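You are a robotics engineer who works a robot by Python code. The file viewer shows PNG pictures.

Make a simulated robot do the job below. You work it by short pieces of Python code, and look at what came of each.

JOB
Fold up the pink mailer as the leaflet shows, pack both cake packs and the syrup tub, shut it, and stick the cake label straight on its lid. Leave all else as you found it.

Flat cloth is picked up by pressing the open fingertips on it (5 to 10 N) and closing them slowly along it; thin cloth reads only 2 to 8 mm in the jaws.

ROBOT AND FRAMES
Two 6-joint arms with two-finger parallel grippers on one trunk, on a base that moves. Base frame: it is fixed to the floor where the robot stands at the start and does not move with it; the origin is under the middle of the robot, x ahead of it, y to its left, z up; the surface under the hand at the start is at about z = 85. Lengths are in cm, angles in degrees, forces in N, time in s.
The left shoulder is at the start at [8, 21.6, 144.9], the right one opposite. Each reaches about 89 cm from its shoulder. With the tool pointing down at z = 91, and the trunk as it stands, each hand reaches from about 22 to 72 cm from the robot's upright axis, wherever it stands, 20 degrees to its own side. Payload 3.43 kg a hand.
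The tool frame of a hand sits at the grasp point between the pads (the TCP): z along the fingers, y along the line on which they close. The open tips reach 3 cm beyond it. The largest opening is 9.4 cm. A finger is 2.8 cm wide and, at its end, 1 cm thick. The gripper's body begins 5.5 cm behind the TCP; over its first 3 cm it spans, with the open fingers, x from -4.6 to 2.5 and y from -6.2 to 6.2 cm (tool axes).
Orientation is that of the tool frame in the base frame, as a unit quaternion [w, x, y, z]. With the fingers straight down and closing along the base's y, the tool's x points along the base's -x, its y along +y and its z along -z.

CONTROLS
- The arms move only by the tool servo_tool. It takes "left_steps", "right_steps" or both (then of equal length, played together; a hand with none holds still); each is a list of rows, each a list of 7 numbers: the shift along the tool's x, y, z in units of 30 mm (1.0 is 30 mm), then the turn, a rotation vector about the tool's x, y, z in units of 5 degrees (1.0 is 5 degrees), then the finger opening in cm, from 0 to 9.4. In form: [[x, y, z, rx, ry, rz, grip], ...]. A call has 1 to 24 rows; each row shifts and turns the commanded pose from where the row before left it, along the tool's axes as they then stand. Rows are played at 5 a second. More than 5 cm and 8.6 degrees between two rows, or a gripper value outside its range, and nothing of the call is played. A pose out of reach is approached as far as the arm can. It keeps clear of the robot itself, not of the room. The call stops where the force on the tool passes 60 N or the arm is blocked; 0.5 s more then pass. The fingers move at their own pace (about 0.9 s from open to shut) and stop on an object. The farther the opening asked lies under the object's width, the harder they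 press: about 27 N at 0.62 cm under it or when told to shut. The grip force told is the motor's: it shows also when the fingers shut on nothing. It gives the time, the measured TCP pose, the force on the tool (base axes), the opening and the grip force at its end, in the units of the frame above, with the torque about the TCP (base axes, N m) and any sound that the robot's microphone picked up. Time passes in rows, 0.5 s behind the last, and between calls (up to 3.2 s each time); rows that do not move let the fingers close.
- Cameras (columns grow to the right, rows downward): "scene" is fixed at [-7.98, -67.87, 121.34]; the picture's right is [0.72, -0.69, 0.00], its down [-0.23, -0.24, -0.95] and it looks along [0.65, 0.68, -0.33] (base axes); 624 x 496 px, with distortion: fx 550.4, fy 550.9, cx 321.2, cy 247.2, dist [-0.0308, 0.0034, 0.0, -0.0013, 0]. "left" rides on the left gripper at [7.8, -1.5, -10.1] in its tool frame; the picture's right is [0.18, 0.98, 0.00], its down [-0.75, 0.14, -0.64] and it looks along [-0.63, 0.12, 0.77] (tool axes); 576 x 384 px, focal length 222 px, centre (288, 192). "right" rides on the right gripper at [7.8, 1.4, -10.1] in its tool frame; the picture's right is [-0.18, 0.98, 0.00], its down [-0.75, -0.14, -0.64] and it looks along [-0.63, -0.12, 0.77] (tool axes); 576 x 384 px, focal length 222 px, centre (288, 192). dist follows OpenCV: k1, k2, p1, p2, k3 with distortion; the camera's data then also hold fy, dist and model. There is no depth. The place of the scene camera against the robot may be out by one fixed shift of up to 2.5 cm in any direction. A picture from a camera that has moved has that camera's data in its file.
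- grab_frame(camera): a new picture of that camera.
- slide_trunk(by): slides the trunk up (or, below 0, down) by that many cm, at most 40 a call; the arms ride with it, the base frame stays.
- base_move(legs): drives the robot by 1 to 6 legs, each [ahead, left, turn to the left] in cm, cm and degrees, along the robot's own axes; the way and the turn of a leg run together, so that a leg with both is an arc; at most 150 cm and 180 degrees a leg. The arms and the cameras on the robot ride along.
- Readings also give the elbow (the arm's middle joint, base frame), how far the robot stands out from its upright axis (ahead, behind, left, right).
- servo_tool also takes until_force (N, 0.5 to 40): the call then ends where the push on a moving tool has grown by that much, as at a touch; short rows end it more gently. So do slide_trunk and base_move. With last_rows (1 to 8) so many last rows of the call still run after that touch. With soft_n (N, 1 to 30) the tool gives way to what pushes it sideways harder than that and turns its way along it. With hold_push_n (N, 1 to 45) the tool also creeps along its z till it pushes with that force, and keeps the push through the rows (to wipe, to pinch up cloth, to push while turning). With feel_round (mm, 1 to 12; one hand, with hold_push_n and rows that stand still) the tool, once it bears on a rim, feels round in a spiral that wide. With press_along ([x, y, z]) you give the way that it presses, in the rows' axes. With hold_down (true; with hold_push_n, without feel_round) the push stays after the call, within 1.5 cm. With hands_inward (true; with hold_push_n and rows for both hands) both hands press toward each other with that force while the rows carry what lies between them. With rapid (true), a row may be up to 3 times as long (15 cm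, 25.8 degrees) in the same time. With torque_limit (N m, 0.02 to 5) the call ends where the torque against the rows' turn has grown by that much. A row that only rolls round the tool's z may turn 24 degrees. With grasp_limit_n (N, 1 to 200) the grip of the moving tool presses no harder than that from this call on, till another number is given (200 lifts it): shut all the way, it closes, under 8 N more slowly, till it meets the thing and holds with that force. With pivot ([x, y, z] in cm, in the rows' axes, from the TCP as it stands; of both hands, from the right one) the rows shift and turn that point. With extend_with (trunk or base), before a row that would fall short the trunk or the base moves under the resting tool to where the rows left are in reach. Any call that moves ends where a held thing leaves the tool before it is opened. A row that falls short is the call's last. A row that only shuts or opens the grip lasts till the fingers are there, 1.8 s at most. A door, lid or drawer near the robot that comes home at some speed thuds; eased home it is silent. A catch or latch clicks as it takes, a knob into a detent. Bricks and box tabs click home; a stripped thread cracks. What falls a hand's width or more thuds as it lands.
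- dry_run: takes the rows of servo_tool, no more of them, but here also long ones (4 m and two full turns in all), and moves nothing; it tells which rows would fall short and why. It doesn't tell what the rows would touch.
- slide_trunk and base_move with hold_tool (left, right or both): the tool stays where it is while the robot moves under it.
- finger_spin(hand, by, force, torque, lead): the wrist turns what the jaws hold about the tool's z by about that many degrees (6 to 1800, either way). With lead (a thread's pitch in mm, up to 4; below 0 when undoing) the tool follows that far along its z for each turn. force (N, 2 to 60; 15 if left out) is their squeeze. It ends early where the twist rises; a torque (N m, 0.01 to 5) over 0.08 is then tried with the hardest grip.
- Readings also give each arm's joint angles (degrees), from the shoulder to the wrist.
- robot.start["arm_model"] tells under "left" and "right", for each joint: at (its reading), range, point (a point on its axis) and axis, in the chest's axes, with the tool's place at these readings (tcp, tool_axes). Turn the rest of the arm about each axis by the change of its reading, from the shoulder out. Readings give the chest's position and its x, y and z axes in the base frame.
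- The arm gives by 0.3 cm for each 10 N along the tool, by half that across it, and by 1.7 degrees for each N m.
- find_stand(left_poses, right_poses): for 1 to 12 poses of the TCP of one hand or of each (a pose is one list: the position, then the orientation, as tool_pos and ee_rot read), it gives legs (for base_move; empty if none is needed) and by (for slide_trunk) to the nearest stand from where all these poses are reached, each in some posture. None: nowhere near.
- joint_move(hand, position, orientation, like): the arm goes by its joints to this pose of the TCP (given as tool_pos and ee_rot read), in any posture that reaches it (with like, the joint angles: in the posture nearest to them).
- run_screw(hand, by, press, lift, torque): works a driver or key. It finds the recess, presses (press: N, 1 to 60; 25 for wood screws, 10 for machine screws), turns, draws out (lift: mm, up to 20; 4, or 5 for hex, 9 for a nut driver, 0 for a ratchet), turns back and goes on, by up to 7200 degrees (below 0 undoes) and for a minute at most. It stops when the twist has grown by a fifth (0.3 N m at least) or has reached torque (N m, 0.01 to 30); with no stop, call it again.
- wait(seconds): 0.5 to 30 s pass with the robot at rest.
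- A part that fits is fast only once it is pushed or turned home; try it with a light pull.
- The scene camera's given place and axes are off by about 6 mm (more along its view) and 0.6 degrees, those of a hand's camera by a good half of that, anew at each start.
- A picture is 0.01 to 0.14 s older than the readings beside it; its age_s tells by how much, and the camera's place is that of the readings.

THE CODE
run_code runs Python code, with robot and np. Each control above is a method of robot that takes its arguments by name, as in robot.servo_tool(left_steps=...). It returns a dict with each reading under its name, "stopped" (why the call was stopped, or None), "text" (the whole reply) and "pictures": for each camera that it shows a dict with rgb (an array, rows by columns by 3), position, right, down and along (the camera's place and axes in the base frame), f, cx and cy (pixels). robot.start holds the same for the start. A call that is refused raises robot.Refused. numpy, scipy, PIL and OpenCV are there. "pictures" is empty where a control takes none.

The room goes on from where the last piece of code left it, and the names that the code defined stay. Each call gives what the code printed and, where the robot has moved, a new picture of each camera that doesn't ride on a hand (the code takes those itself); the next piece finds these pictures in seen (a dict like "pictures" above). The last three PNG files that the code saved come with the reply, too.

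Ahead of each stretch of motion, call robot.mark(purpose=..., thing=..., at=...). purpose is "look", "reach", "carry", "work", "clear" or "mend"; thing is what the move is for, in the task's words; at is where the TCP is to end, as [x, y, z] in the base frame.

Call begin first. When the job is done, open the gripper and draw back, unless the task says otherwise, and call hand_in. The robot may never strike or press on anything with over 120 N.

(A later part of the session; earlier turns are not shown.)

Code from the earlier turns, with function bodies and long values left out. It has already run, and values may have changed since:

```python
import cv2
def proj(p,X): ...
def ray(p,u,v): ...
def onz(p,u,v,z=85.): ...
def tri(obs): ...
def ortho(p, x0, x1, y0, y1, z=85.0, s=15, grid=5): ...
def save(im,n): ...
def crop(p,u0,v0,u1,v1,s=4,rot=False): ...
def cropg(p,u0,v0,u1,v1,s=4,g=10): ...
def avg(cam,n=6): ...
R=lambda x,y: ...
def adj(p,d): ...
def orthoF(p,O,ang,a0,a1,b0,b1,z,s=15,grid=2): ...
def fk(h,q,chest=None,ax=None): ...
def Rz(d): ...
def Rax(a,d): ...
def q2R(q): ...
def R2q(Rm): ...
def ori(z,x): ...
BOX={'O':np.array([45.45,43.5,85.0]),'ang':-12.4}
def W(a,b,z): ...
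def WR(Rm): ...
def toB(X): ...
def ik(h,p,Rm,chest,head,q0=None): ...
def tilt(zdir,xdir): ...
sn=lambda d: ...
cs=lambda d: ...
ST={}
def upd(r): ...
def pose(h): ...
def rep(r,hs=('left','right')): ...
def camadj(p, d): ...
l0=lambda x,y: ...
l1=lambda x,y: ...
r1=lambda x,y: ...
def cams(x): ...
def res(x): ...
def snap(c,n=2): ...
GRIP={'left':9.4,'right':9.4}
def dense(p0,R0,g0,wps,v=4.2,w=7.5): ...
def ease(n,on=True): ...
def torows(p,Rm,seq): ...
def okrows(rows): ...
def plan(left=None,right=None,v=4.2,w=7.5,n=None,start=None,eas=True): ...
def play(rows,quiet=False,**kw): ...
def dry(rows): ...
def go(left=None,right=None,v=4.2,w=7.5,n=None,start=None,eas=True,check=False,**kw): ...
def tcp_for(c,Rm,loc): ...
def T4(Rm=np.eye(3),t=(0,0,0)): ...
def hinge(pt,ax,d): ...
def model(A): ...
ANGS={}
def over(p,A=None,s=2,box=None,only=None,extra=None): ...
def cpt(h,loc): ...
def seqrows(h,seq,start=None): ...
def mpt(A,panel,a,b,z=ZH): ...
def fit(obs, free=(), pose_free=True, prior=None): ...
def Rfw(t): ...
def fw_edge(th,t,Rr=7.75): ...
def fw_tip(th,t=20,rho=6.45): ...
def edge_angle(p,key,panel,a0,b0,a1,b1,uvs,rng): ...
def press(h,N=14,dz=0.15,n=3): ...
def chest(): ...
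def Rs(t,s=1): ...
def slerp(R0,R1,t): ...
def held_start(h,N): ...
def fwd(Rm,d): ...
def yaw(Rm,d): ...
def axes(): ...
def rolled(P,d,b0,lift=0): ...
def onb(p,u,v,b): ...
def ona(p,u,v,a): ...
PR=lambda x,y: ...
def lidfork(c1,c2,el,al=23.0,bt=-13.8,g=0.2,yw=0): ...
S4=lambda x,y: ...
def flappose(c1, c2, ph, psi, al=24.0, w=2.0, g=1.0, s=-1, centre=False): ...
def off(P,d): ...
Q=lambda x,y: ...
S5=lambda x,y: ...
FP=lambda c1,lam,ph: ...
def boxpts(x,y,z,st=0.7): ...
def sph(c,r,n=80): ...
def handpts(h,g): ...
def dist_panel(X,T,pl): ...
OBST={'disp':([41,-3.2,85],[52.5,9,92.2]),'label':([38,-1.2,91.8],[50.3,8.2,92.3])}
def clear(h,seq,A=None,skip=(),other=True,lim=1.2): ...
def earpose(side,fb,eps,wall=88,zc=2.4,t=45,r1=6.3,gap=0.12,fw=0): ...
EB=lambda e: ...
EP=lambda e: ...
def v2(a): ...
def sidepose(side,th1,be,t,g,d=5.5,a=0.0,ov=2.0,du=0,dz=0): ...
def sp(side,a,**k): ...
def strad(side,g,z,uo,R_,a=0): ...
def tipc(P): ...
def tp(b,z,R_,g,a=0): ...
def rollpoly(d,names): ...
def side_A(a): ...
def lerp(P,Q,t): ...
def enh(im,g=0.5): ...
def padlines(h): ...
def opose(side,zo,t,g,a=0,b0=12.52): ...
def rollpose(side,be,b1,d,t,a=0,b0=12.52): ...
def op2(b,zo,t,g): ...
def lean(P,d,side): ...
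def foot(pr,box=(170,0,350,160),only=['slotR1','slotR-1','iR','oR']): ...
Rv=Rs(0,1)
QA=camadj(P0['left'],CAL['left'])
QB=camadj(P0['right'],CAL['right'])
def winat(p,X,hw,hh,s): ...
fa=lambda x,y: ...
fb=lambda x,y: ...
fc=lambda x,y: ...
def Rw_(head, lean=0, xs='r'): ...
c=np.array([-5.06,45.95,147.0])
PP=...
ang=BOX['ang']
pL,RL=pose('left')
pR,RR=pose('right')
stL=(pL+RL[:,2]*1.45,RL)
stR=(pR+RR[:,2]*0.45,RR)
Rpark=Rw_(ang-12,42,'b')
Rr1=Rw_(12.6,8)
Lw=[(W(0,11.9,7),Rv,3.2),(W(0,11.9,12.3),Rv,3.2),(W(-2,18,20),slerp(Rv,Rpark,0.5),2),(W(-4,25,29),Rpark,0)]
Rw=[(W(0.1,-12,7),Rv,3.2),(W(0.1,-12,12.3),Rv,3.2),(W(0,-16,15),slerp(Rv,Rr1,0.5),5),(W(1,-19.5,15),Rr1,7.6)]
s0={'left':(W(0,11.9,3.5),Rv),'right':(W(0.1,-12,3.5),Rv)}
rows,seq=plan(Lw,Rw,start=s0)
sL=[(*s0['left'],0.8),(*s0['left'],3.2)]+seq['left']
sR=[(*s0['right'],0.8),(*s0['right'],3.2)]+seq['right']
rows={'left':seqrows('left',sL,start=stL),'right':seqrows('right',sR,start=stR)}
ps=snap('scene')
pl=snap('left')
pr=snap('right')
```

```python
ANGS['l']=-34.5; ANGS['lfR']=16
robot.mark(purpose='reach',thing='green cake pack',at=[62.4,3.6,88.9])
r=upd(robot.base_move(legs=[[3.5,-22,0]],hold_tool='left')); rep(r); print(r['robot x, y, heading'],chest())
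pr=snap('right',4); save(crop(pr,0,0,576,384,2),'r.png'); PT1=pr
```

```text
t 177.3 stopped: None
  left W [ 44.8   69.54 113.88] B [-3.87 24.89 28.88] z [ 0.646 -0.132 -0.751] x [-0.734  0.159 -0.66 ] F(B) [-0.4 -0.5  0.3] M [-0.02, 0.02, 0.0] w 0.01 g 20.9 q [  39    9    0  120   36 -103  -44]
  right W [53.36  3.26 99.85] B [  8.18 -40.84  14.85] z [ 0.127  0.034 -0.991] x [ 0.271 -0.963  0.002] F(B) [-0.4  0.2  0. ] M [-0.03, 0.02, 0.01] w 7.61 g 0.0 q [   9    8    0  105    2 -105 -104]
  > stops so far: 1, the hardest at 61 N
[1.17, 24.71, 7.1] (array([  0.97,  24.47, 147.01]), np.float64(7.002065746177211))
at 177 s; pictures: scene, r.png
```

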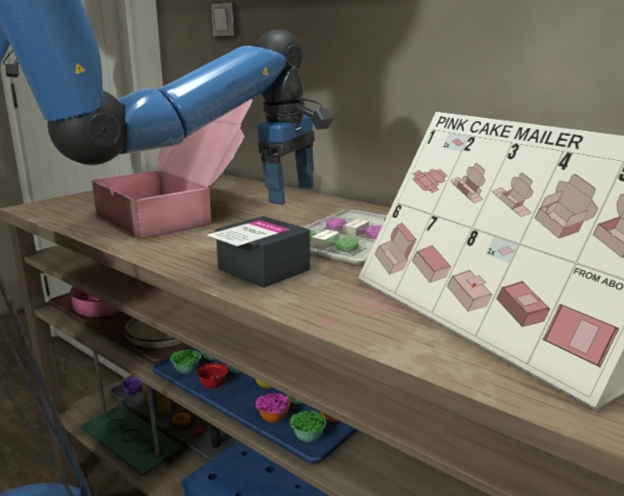

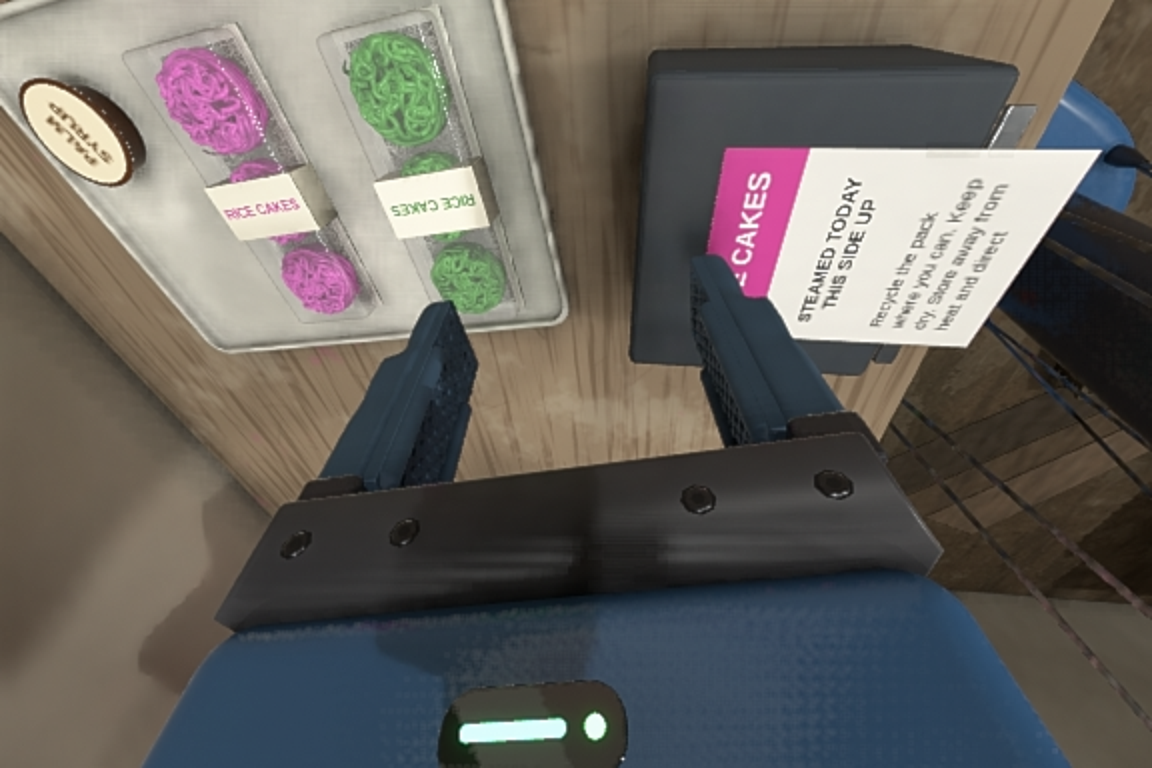

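```python
for nm,pts in (('green',[(374,182),(469,170),(490,226),(396,239)]),('pink',[(205,187),(289,173),(321,229),(238,241)])):
    X=np.array([onz(pr,u/2,v/2,87.6) for u,v in pts]); print(nm,X.round(2).tolist(),X.mean(0).round(2))
save(cropg(pr,0,25,90,105,11),'a.png')
# lid label (cream disc) outline in each view
def disc(p,box,thr=175):
    u0,v0,u1,v1=box; s=6
    im=cv2.resize(p['rgb'][v0:v1,u0:u1],None,fx=s,fy=s,interpolation=cv2.INTER_CUBIC).astype(int)
    m=((im[...,0]>thr)&(im[...,0]-im[...,2]>22)).astype(np.uint8)
    cs_,_=cv2.findContours(m,cv2.RETR_EXTERNAL,cv2.CHAIN_APPROX_NONE); c_=max(cs_,key=cv2.contourArea)[:,0]
    return (c_+0.5)/s+(u0,v0)
cT=disc(pr,(5,35,80,100)); cA=disc(QA,(92,195,125,222)); 
def circ(X):
    A_=np.c_[2*X[:,0],2*X[:,1],np.ones(len(X))]; s_=np.linalg.lstsq(A_,(X[:,:2]**2).sum(1),rcond=None)[0]; r_=np.sqrt(s_[2]+s_[0]**2+s_[1]**2)
    return s_[:2],r_,np.abs(np.linalg.norm(X[:,:2]-s_[:2],axis=1)-r_).mean()
cA=np.array([q for q in cA if (q[0]-23)*6+((q[1]-73)*6-795)*0.9<570])
for z in (87,87.3,87.6,88,88.4):
    c1=circ(np.array([onz(pr,*q,z) for q in cT[::5]])); XA=np.array([onz(QA,*q,z) for q in cA[::3]])
    print(z,c1[0].round(2),round(c1[1],2),round(c1[2],3),'QA resid',(np.linalg.norm(XA[:,:2]-c1[0],axis=1)-c1[1]).mean().round(2),circ(XA)[0].round(2))
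```

```text
green [[65.16, 2.74, 87.6], [60.11, 1.82, 87.6], [59.33, 4.5, 87.6], [64.72, 5.68, 87.6]] [62.33  3.68 87.6 ]
pink [[74.87, 3.7, 87.6], [69.66, 2.63, 87.6], [68.98, 5.49, 87.6], [74.48, 6.68, 87.6]] [72.    4.62 87.6 ]
87 [81.59  1.84] 2.33 0.01 QA resid -0.03 [81.61  1.41]
87.3 [81.2   1.75] 2.3 0.01 QA resid -0.15 [81.26  1.69]
87.6 [80.81  1.66] 2.27 0.01 QA resid -0.23 [80.9   1.97]
88 [80.29  1.54] 2.23 0.01 QA resid -0.28 [80.43  2.33]
88.4 [79.78  1.42] 2.19 0.01 QA resid -0.25 [79.96  2.7 ]
at 177 s; pictures: a.png
```

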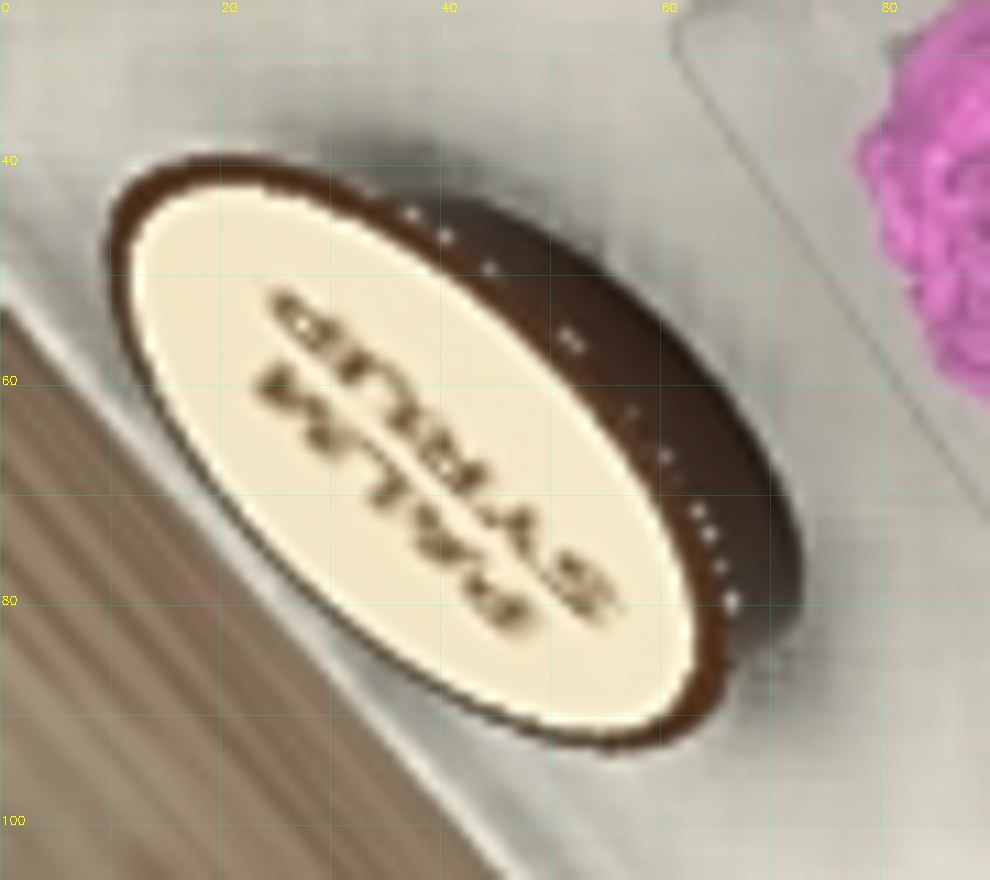

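```python
Rg=Rw_(12.6); Gp=np.array([62.38,3.65,88.75])
wp=[(np.array([58.5,3.5,98]),slerp(pose('right')[1],Rg,0.7),7.0),(Gp+[-0.3,0,4.5],Rg,7.0),(Gp,Rg,7.0)]
rows,seq=plan(right=wp); clear('right',seq['right'],lim=1.5)
rows['right']=[list(x[:6])+[7.0] for x in rows['right']]+[[0,0,0,0,0,0,0.0]]
robot.mark(purpose='reach',thing='green cake pack',at=list(Gp))
r=play(rows,grasp_limit_n=10)
pr=snap('right',2); save(crop(pr,0,0,576,384,2),'r.png')
```

```text
CLEAR right {('fing', 'table'): (0.75, 4)}
t 180.8 stopped: None
  left W [ 44.82  69.56 113.86] B [-3.86 24.91 28.86] z [ 0.647 -0.131 -0.751] x [-0.735  0.158 -0.66 ] F(B) [-0.3  0.2 -0.2] M [0.0, 0.02, -0.02] w 0.01 g 21.4 q [  39    9    0  120   36 -103  -44]
  right W [62.39  3.75 88.77] B [ 17.17 -39.88   3.77] z [-0.006  0.002 -1.   ] x [ 0.272 -0.962 -0.003] F(B) [0.6 0.3 1.2] M [0.02, 0.01, 0.01] w 5.34 g 8.2 q [   7   27    0   56    0  -84 -103]
  > right joints allow a turn about the tool's z of: [270.0, -70.0]
  > stops so far: 1, the hardest at 61 N
at 181 s; pictures: scene, r.png
```

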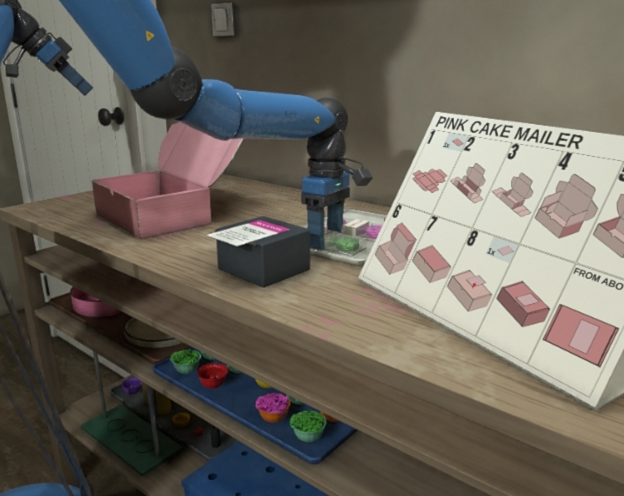

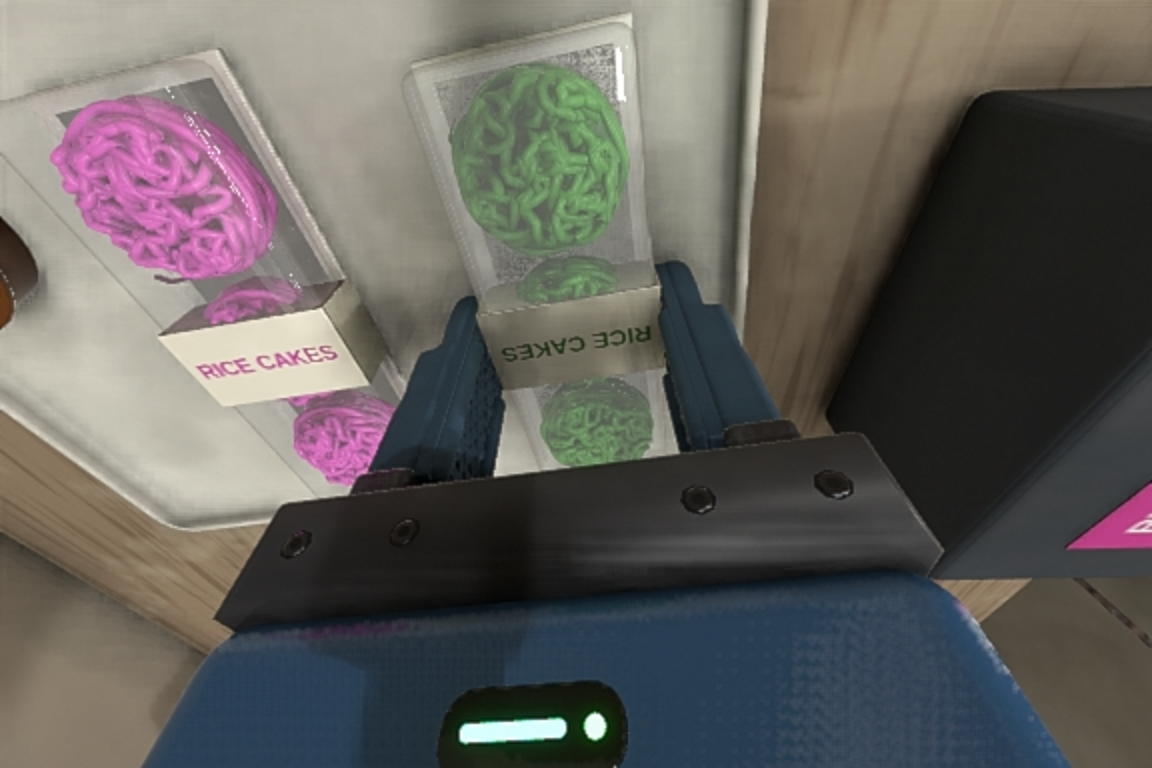

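```python
def clearobj(seq,X,lim=1.5,A=None):
    out={}; Rb=Rz(BOX['ang']); M=model(A or ANGS)
    for i,(p,Rm,g) in enumerate(seq):
        Xw=X@Rm.T+p; Xb=(Xw-BOX['O'])@Rb; D={n:dist_panel(Xb,T,pl).min() for n,(T,pl) in M.items() if not n.startswith('slot')}
        for n,(lo,hi) in OBST.items(): D[n]=np.linalg.norm(np.maximum(np.maximum(lo-Xw,Xw-hi),0),axis=1).min()
        for n,d in D.items():
            if d<lim and d<out.get(n,(9,0))[0]: out[n]=(round(float(d),2),i)
    print('OBJ',out)
PACK=boxpts((-7.7,7.7),(-2.7,2.7),(1.15,3.5),.5)
Rb_=Rw_(ang); AS=-1.4
wp=[(Gp+[-0.3,0.5,4.5],Rg,0),(np.array([58,11,98.3]),Rw_(9,2),0),(W(2,-18,14),Rw_(2,3),0),(W(AS+0.2,-2.5,13.0),Rb_,0),(W(AS,0,9),Rb_,0),(W(AS,0,4.5),Rb_,0)]
rows,seq=plan(right=wp,v=4.0); clear('right',seq['right'],lim=1.5); clearobj(seq['right'],PACK); d=dry(rows)
print([toB(s_[0]).round(1).tolist() for s_ in seq['right']])
```

```text
CLEAR right {('fing', 'base'): (1.38, 15), ('fing', 'table'): (1.5, 15)}
OBJ {'base': (0.88, 15)}
DRY 16 every row is in reach
[[17.1, -39.8, 6.1], [16.5, -39.0, 9.3], [14.7, -36.3, 11.9], [12.5, -33.0, 13.3], [10.3, -30.1, 13.6], [7.7, -27.0, 13.8], [5.2, -23.8, 13.9], [3.1, -20.5, 14.0], [1.7, -17.0, 14.0], [0.7, -13.0, 13.9], [-0.2, -8.8, 13.7], [-0.9, -5.0, 13.4], [-1.2, -2.0, 12.8], [-1.4, -0.0, 9.1], [-1.4, -0.0, 6.1], [-1.4, -0.0, 4.5]]
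at 181 s; pictures: scene
```

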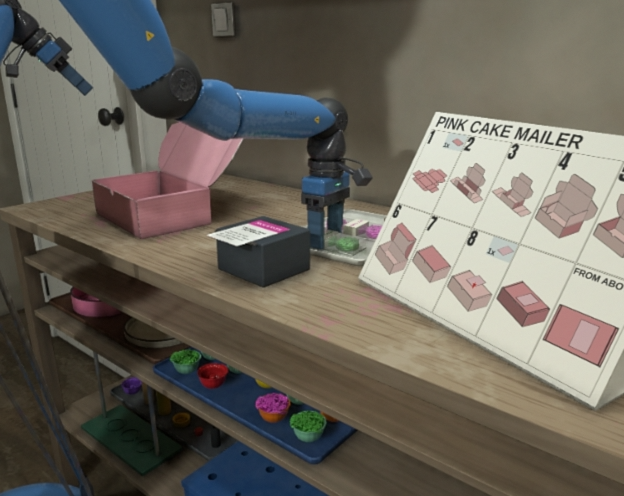

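```python
rows,seq=plan(right=wp,v=3.4)
robot.mark(purpose='carry',thing='green cake pack',at=list(W(AS,0,3.7).round(1)))
r=play(rows)
if not r['stopped']:
    r=play({'right':[[0,0,0.13,0,0,0,0]]*4},until_force=2.5)
pr=snap('right',2); save(over(pr),'r.png')
```

```text
t 185.0 stopped: None
  left W [ 44.84  69.59 113.83] B [-3.84 24.94 28.83] z [ 0.647 -0.131 -0.751] x [-0.735  0.158 -0.66 ] F(B) [0.5 0.  0.3] M [0.0, 0.01, -0.02] w 0.01 g 21.4 q [  39    9    0  120   36 -103  -44]
  right W [46.05 44.65 89.25] B [-1.31  0.1   4.25] z [ 0.009 -0.003 -1.   ] x [-0.004 -1.     0.003] F(B) [ 0.  -0.4 -0.3] M [0.02, 0.0, 0.0] w 5.34 g 8.8 q [-43  32   0  49   0 -81 -37]
  > right joints allow a turn about the tool's z of: [210.0, -130.0]
  > stops so far: 1, the hardest at 61 N
t 186.2 stopped: stopped in row 4 (right hand): the force on the tool changed by as much as was asked; the commanded pose now lies on the row's line, as far along as the tool got
  left W [ 44.63  69.63 113.89] B [-4.05 24.97 28.89] z [ 0.645 -0.131 -0.753] x [-0.736  0.158 -0.658] F(B) [0.9 0.4 0.9] M [-0.01, -0.02, 0.01] w 0.01 g 21.6 q [  39    9    0  120   36 -103  -44]
  right W [46.01 44.77 88.53] B [-1.36  0.22  3.53] z [ 0.007 -0.004 -1.   ] x [-0.004 -1.     0.004] F(B) [-0.3 -0.  -0.5] M [-0.01, -0.01, 0.0] w 5.34 g 8.8 q [-43  33   0  47   0 -79 -37]
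  > right joints allow a turn about the tool's z of: [210.0, -130.0]
  > stops so far: 1, the hardest at 61 N
  > stopped in row 4 (right hand): the force on the tool changed by as much as was asked; the commanded pose now lies on the row's line, as far along as the tool got
at 186 s; pictures: scene, r.png
```

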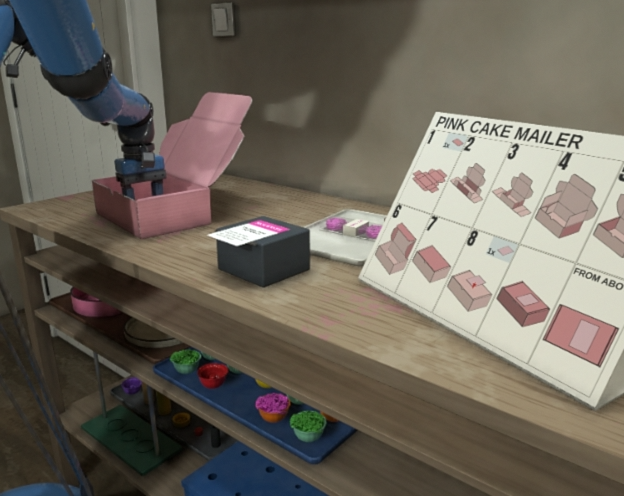

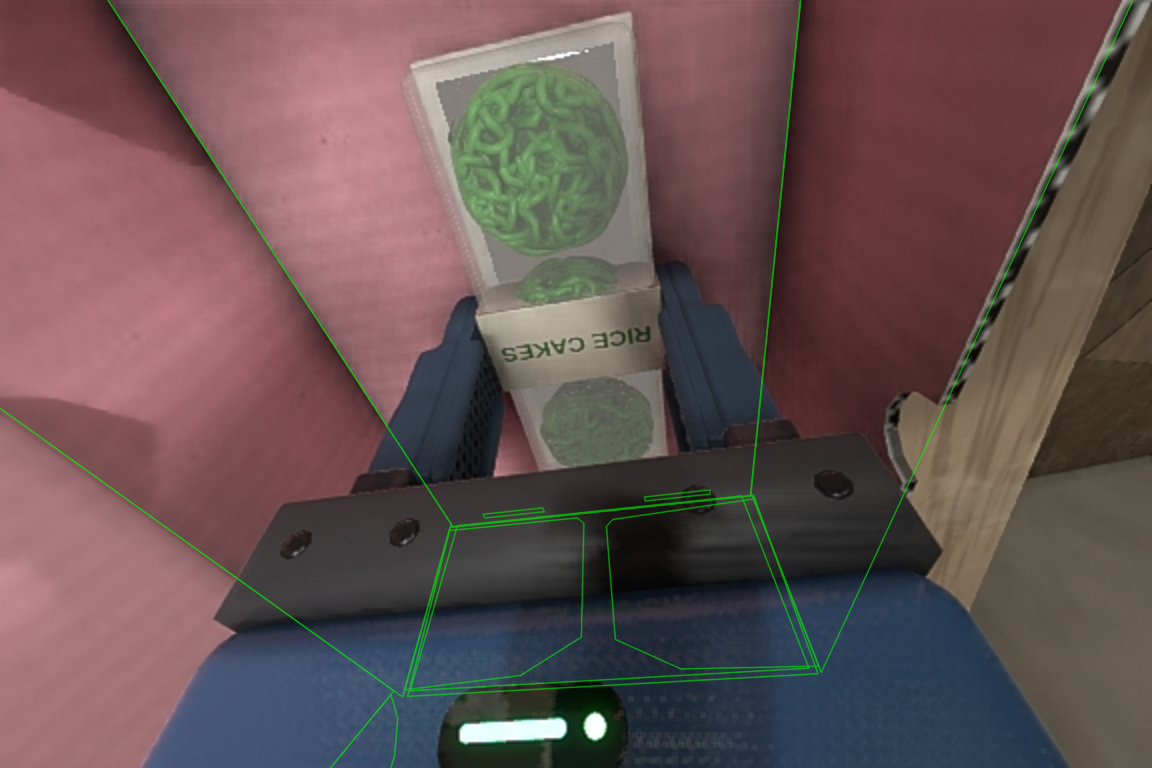

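```python
Kp=np.array([72.05,4.63,88.8]); GRIP['right']=7.0
wp=[(W(AS,0.2,8),Rb_,7.0),(W(AS,-0.8,12.3),Rb_,7.0),(W(1.5,-18,13.5),Rw_(2,3),7.0),(np.array([61,10,98]),Rw_(9,2),7.0),(Kp+[0,0,8],Rg,7.0)]
rows,seq=plan(right=wp); clear('right',seq['right'],lim=1.2)
rows['right']=[[0,0,0,0,0,0,7.0]]+rows['right']; d=dry(rows)
if 'every row' in d['text']:
    robot.mark(purpose='reach',thing='pink cake pack',at=list(Kp))
    r=play(rows)
    pr=snap('right',4); PT2=pr; save(crop(pr,0,0,576,384,2),'r.png')
```

```text
CLEAR right {}
DRY 17 every row is in reach
t 190.9 stopped: None
  left W [ 44.59  69.58 113.93] B [-4.09 24.92 28.93] z [ 0.647 -0.131 -0.751] x [-0.735  0.158 -0.66 ] F(B) [ 0.8 -0.4  0.2] M [0.0, 0.03, -0.02] w 0.01 g 20.3 q [  39    9    0  120   36 -103  -44]
  right W [72.13  4.48 96.56] B [ 26.85 -38.63  11.56] z [-0.004  0.001 -1.   ] x [ 0.268 -0.963 -0.002] F(B) [ 0.4 -0.2  0.2] M [-0.04, -0.03, 0.03] w 7.0 g 0.0 q [   7   50    0   30    0  -80 -102]
  > right joints allow a turn about the tool's z of: [270.0, -70.0]
  > stops so far: 1, the hardest at 61 N
at 191 s; pictures: scene, r.png
```

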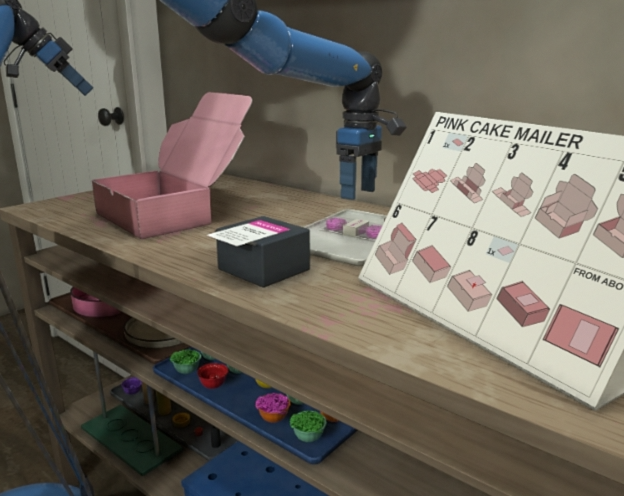

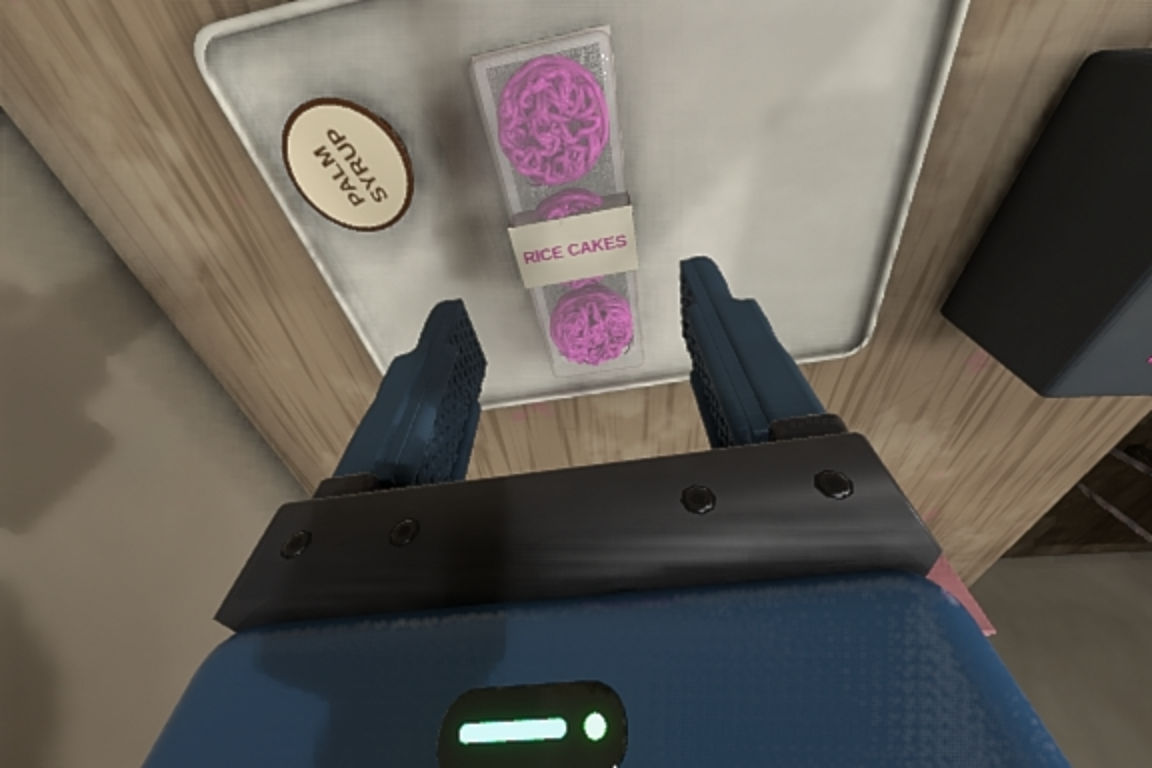

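```python
X=np.array([onz(pr,u/2,v/2,87.6) for u,v in [(508,228),(631,206),(638,270),(525,288)]]); print(X.mean(0).round(2))
c2=disc(pr,(138,45,210,118),thr=150)
for z in (87.1,87.35,87.6): 
    a_=circ(np.array([onz(pr,*q,z) for q in c2[::5]])); b_=circ(np.array([onz(PT1,*q,z) for q in cT[::5]])); print(z,a_[0].round(2),round(a_[1],2),round(a_[2],3),b_[0].round(2))
save(ortho(pr,74,90,-6,12,z=86.3,s=45,grid=2),'o.png')
r=upd(robot.slide_trunk(by=-7.75)); rep(r,['right'])
r=play({'right':[[0,0,0,0,0,0,0.0]]},grasp_limit_n=10)
pr=snap('right',2); save(crop(pr,0,0,576,384,2),'r.png')
```

```text
[72.04  4.69 87.6 ]
87.1 [81.4   1.83] 2.31 0.008 [81.46  1.81]
87.35 [81.29  1.76] 2.28 0.008 [81.13  1.73]
87.6 [81.17  1.69] 2.25 0.008 [80.81  1.66]
t 192.4 stopped: None
  right W [72.11  4.51 89.03] B [ 26.83 -38.6    4.03] z [-0.003 -0.    -1.   ] x [ 0.268 -0.963 -0.   ] F(B) [ 0.2  0.7 -0.3] M [0.0, -0.01, -0.02] w 7.0 g 0.1 q [   7   50    0   30    0  -80 -102]
  > stops so far: 1, the hardest at 61 N
t 194.5 stopped: None
  left W [ 44.65  69.65 106.24] B [-4.03 24.99 21.24] z [ 0.647 -0.131 -0.751] x [-0.735  0.158 -0.66 ] F(B) [ 0.  -0.2 -0.6] M [0.01, -0.01, 0.06] w 0.01 g 20.4 q [  39    9    0  120   36 -103  -44]
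  right W [72.09  4.49 88.99] B [ 26.81 -38.63   3.99] z [-0.006 -0.001 -1.   ] x [ 0.268 -0.963 -0.001] F(B) [-0.4  0.2  1.5] M [-0.03, -0.01, 0.01] w 5.36 g 7.4 q [   7   50    0   29    0  -80 -102]
  > right joints allow a turn about the tool's z of: [270.0, -70.0]
  > stops so far: 1, the hardest at 61 N
at 195 s; pictures: scene, o.png, r.png
```

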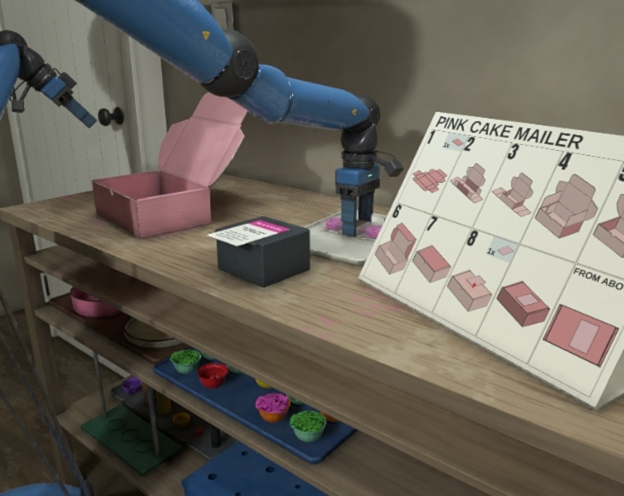

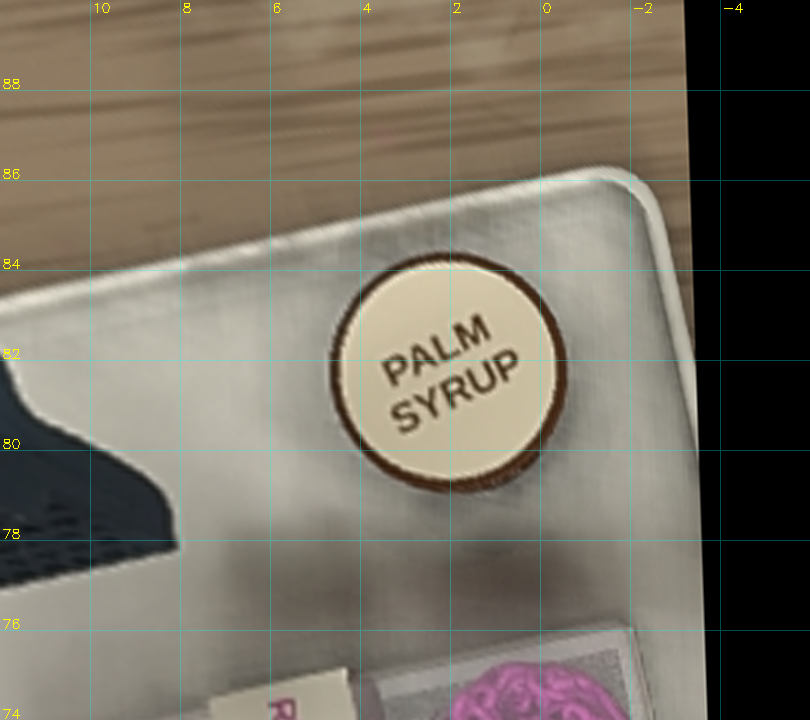

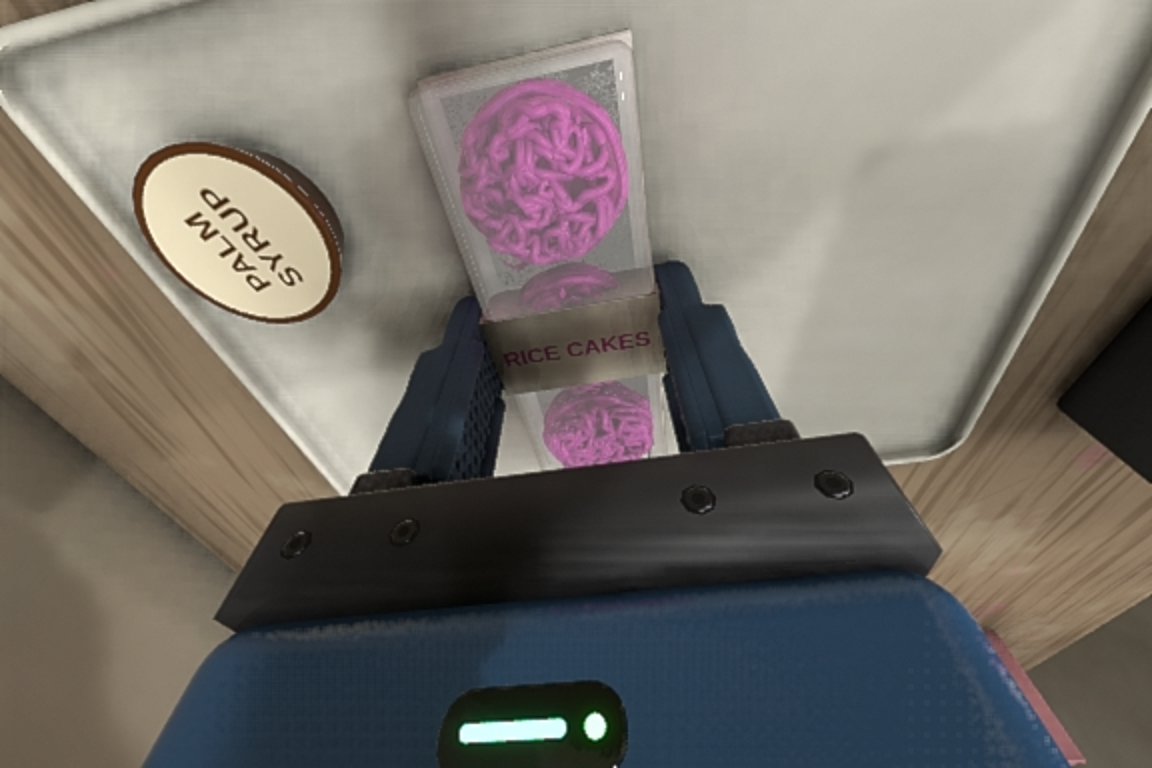

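```python
wp=[(Kp+[-0.8,0.4,4.5],Rg,0),(np.array([63,9,97]),Rw_(10,4),0),(W(3,-20,13.8),Rw_(3,10),0),(W(AS+0.3,-3,13.0),Rw_(ang,2),0),(W(AS,0.15,9.5),Rb_,0),(W(AS,0.15,6.9),Rb_,0)]
rows,seq=plan(right=wp,v=3.5); clear('right',seq['right'],lim=1.5); clearobj(seq['right'],PACK); d=dry(rows)
if 'every row' in d['text']:
    robot.mark(purpose='carry',thing='pink cake pack',at=list(W(AS,0.15,5.9).round(1)))
    r=play(rows)
    if not r['stopped']:
        r=play({'right':[[0,0,0.13,0,0,0,0]]*4},until_force=2.5)
    pr=snap('right',2); save(over(pr),'r.png')
```

```text
CLEAR right {}
OBJ {}
DRY 19 every row is in reach
t 198.8 stopped: None
  left W [ 44.66  69.65 106.23] B [-4.02 24.99 21.23] z [ 0.647 -0.131 -0.751] x [-0.735  0.158 -0.66 ] F(B) [ 1.  -0.2  0.5] M [-0.03, -0.04, -0.03] w 0.01 g 21.0 q [  39    9    0  120   36 -103  -44]
  right W [46.   44.66 91.94] B [-1.36  0.11  6.94] z [ 0.004  0.004 -1.   ] x [ 0.002 -1.    -0.004] F(B) [-0.4  0.8 -0.2] M [-0.03, 0.0, 0.04] w 5.36 g 8.5 q [ -43   30    0   72    0 -101  -37]
  > right joints allow a turn about the tool's z of: [210.0, -130.0]
  > stops so far: 1, the hardest at 61 N
t 200.3 stopped: stopped in row 4 (right hand): the force on the tool changed by as much as was asked; the commanded pose now lies on the row's line, as far along as the tool got
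  left W [ 44.67  69.67 106.21] B [-4.01 25.02 21.21] z [ 0.647 -0.131 -0.751] x [-0.735  0.158 -0.66 ] F(B) [-0.3  0.4  0.1] M [-0.01, 0.0, -0.03] w 0.01 g 20.8 q [  39    9    0  120   36 -103  -44]
  right W [45.85 44.59 90.81] B [-1.51  0.03  5.81] z [-0.     0.003 -1.   ] x [ 0.002 -1.    -0.003] F(B) [-0.1  0.5 -0.2] M [0.04, 0.03, 0.01] w 5.36 g 7.8 q [ -43   30    0   70    0 -100  -37]
  > right joints allow a turn about the tool's z of: [210.0, -130.0]
  > stops so far: 1, the hardest at 61 N
  > stopped in row 4 (right hand): the force on the tool changed by as much as was asked; the commanded pose now lies on the row's line, as far along as the tool got
at 200 s; pictures: scene, r.png
```

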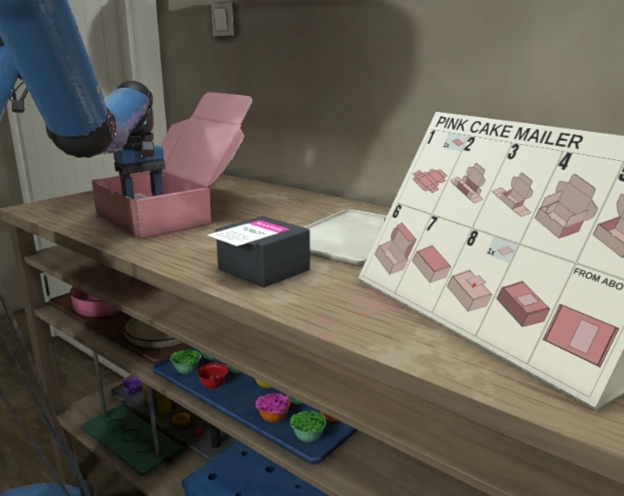

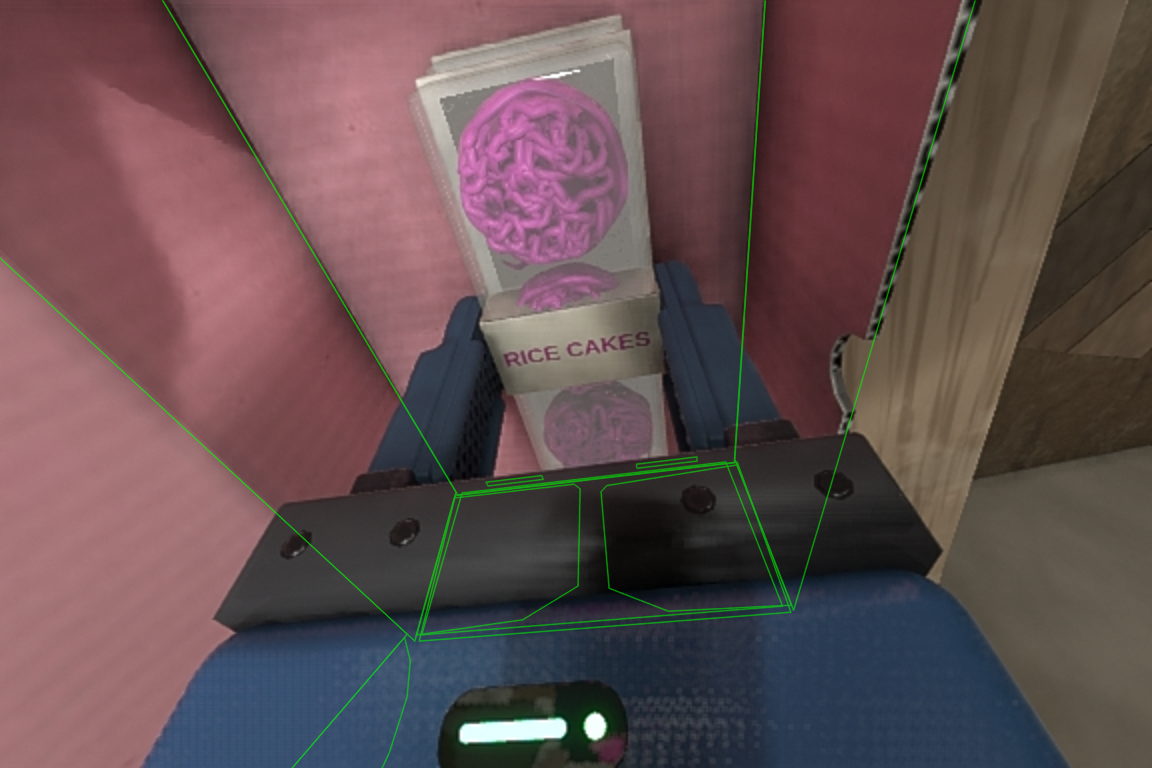

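```python
print(ST['left_elbow'])
Rt=Rw_(11,17,'b'); Tp=np.array([81.37,1.8,87.05])-1.98*Rt[:,2]; print(Tp)
GRIP['right']=6.9
wp=[(W(AS-0.1,0.1,9),Rb_,6.9),(W(AS,-1,12.4),Rw_(ang,1),6.9),(W(1.5,-19,14),slerp(Rw_(0,10),Rt,0.35),6.9),(np.array([63,9,98.5]),slerp(Rw_(0,10),Rt,0.8),6.9),(Tp+[0,0,8.3],Rt,6.9)]
rows,seq=plan(right=wp); clear('right',seq['right'],lim=1.2)
n=len(rows['right'])
for i in range(n-4,n): rows['right'][i][6]=6.2
rows['right']=[[0,0,0,0,0,0,6.9]]+rows['right']; d=dry(rows)
if 'every row' in d['text']:
    robot.mark(purpose='reach',thing='syrup tub',at=list(Tp.round(1)))
    r=play(rows)
    pr=snap('right',4); PT3=pr
    tub=[np.array([[81.37+2.52*cs(t),1.8+2.52*sn(t),87.2] for t in range(0,360,20)])]
    save(over(pr,extra=tub),'r.png')
```

```text
[13.06, 53.71, 104.02]
[80.80173997  1.68954144 88.94348342]
CLEAR right {}
DRY 19 every row is in reach
t 204.8 stopped: None
  left W [ 44.66  69.65 106.22] B [-4.02 24.99 21.22] z [ 0.647 -0.131 -0.751] x [-0.735  0.158 -0.66 ] F(B) [ 0.6  0.1 -0.6] M [0.01, -0.03, 0.02] w 0.01 g 21.2 q [  39    9    0  120   36 -103  -44]
  right W [80.9   1.65 97.33] B [ 35.76 -41.    12.33] z [ 0.285  0.071 -0.956] x [-0.927 -0.232 -0.294] F(B) [ 0.9 -0.8 -0.3] M [-0.05, 0.0, 0.01] w 6.21 g 0.1 q [ 10  55   0  32   4 -71 -15]
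  > right joints allow a turn about the tool's z of: [180.0, -150.0]
  > stops so far: 1, the hardest at 61 N
at 205 s; pictures: scene, r.png
```

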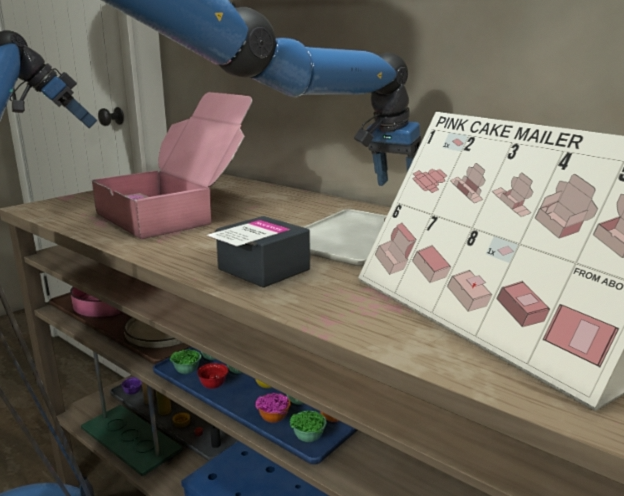

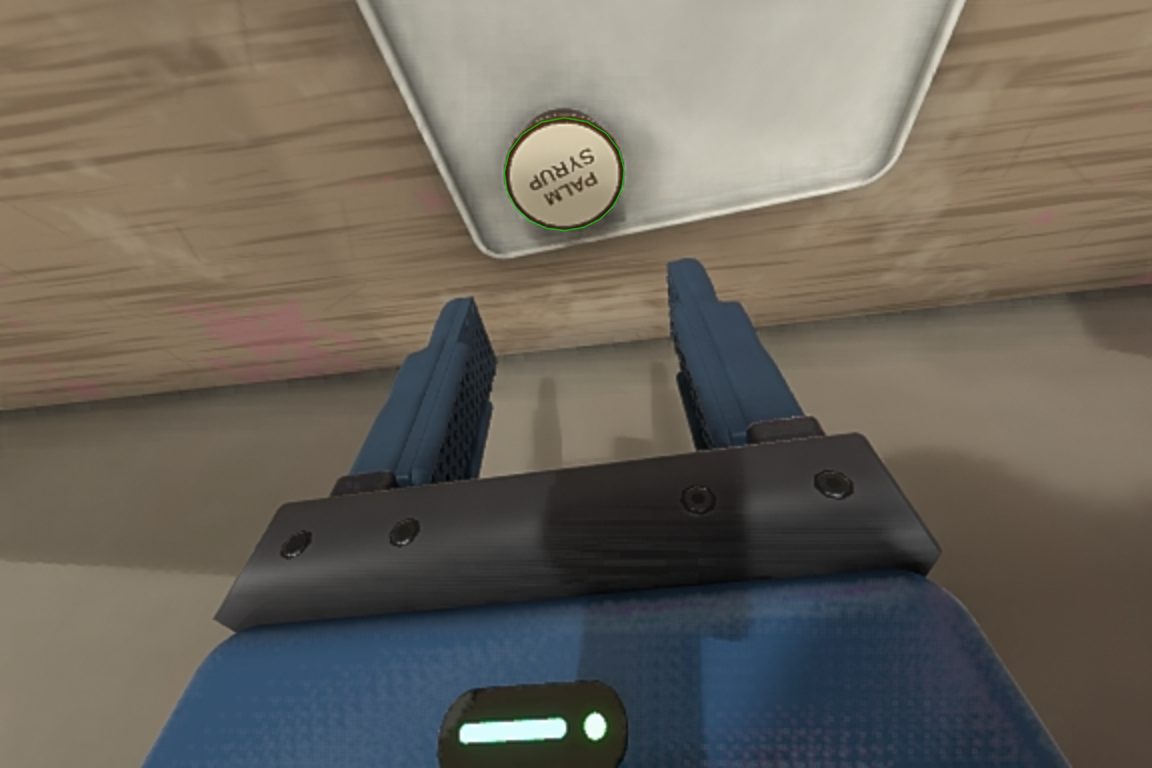

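```python
r=upd(robot.slide_trunk(by=-8.3)); rep(r,['right'])
pr=snap('right',2); save(over(pr,extra=tub),'r0.png')
if not r['stopped'] and abs(ST['right_ft_force'][2])<3:
    r=play({'right':[[0,0,0,0,0,0,0.0]]},grasp_limit_n=9)
    pr=snap('right',2); save(over(pr,extra=tub),'r.png')
```

```text
t 206.4 stopped: None
  right W [80.95  1.74 88.98] B [ 35.81 -40.9    3.98] z [ 0.287  0.071 -0.955] x [-0.927 -0.232 -0.296] F(B) [-0.7 -0.3  0. ] M [-0.03, 0.02, 0.04] w 6.21 g 0.1 q [ 10  55   0  32   4 -71 -15]
  > stops so far: 1, the hardest at 61 N
t 207.8 stopped: None
  left W [44.71 69.55 97.85] B [-3.96 24.9  12.85] z [ 0.647 -0.131 -0.751] x [-0.735  0.158 -0.66 ] F(B) [ 0.6 -0.7  0. ] M [0.0, 0.02, -0.01] w 0.01 g 21.3 q [  39    9    0  120   36 -103  -44]
  right W [80.86  1.71 88.91] B [ 35.72 -40.94   3.91] z [ 0.286  0.069 -0.956] x [-0.927 -0.234 -0.294] F(B) [ 0.  -0.3  0.6] M [0.03, 0.03, -0.02] w 5.0 g 7.6 q [ 10  56   0  32   4 -71 -15]
  > right joints allow a turn about the tool's z of: [180.0, -150.0]
  > stops so far: 1, the hardest at 61 N
at 208 s; pictures: scene, r0.png, r.png
```

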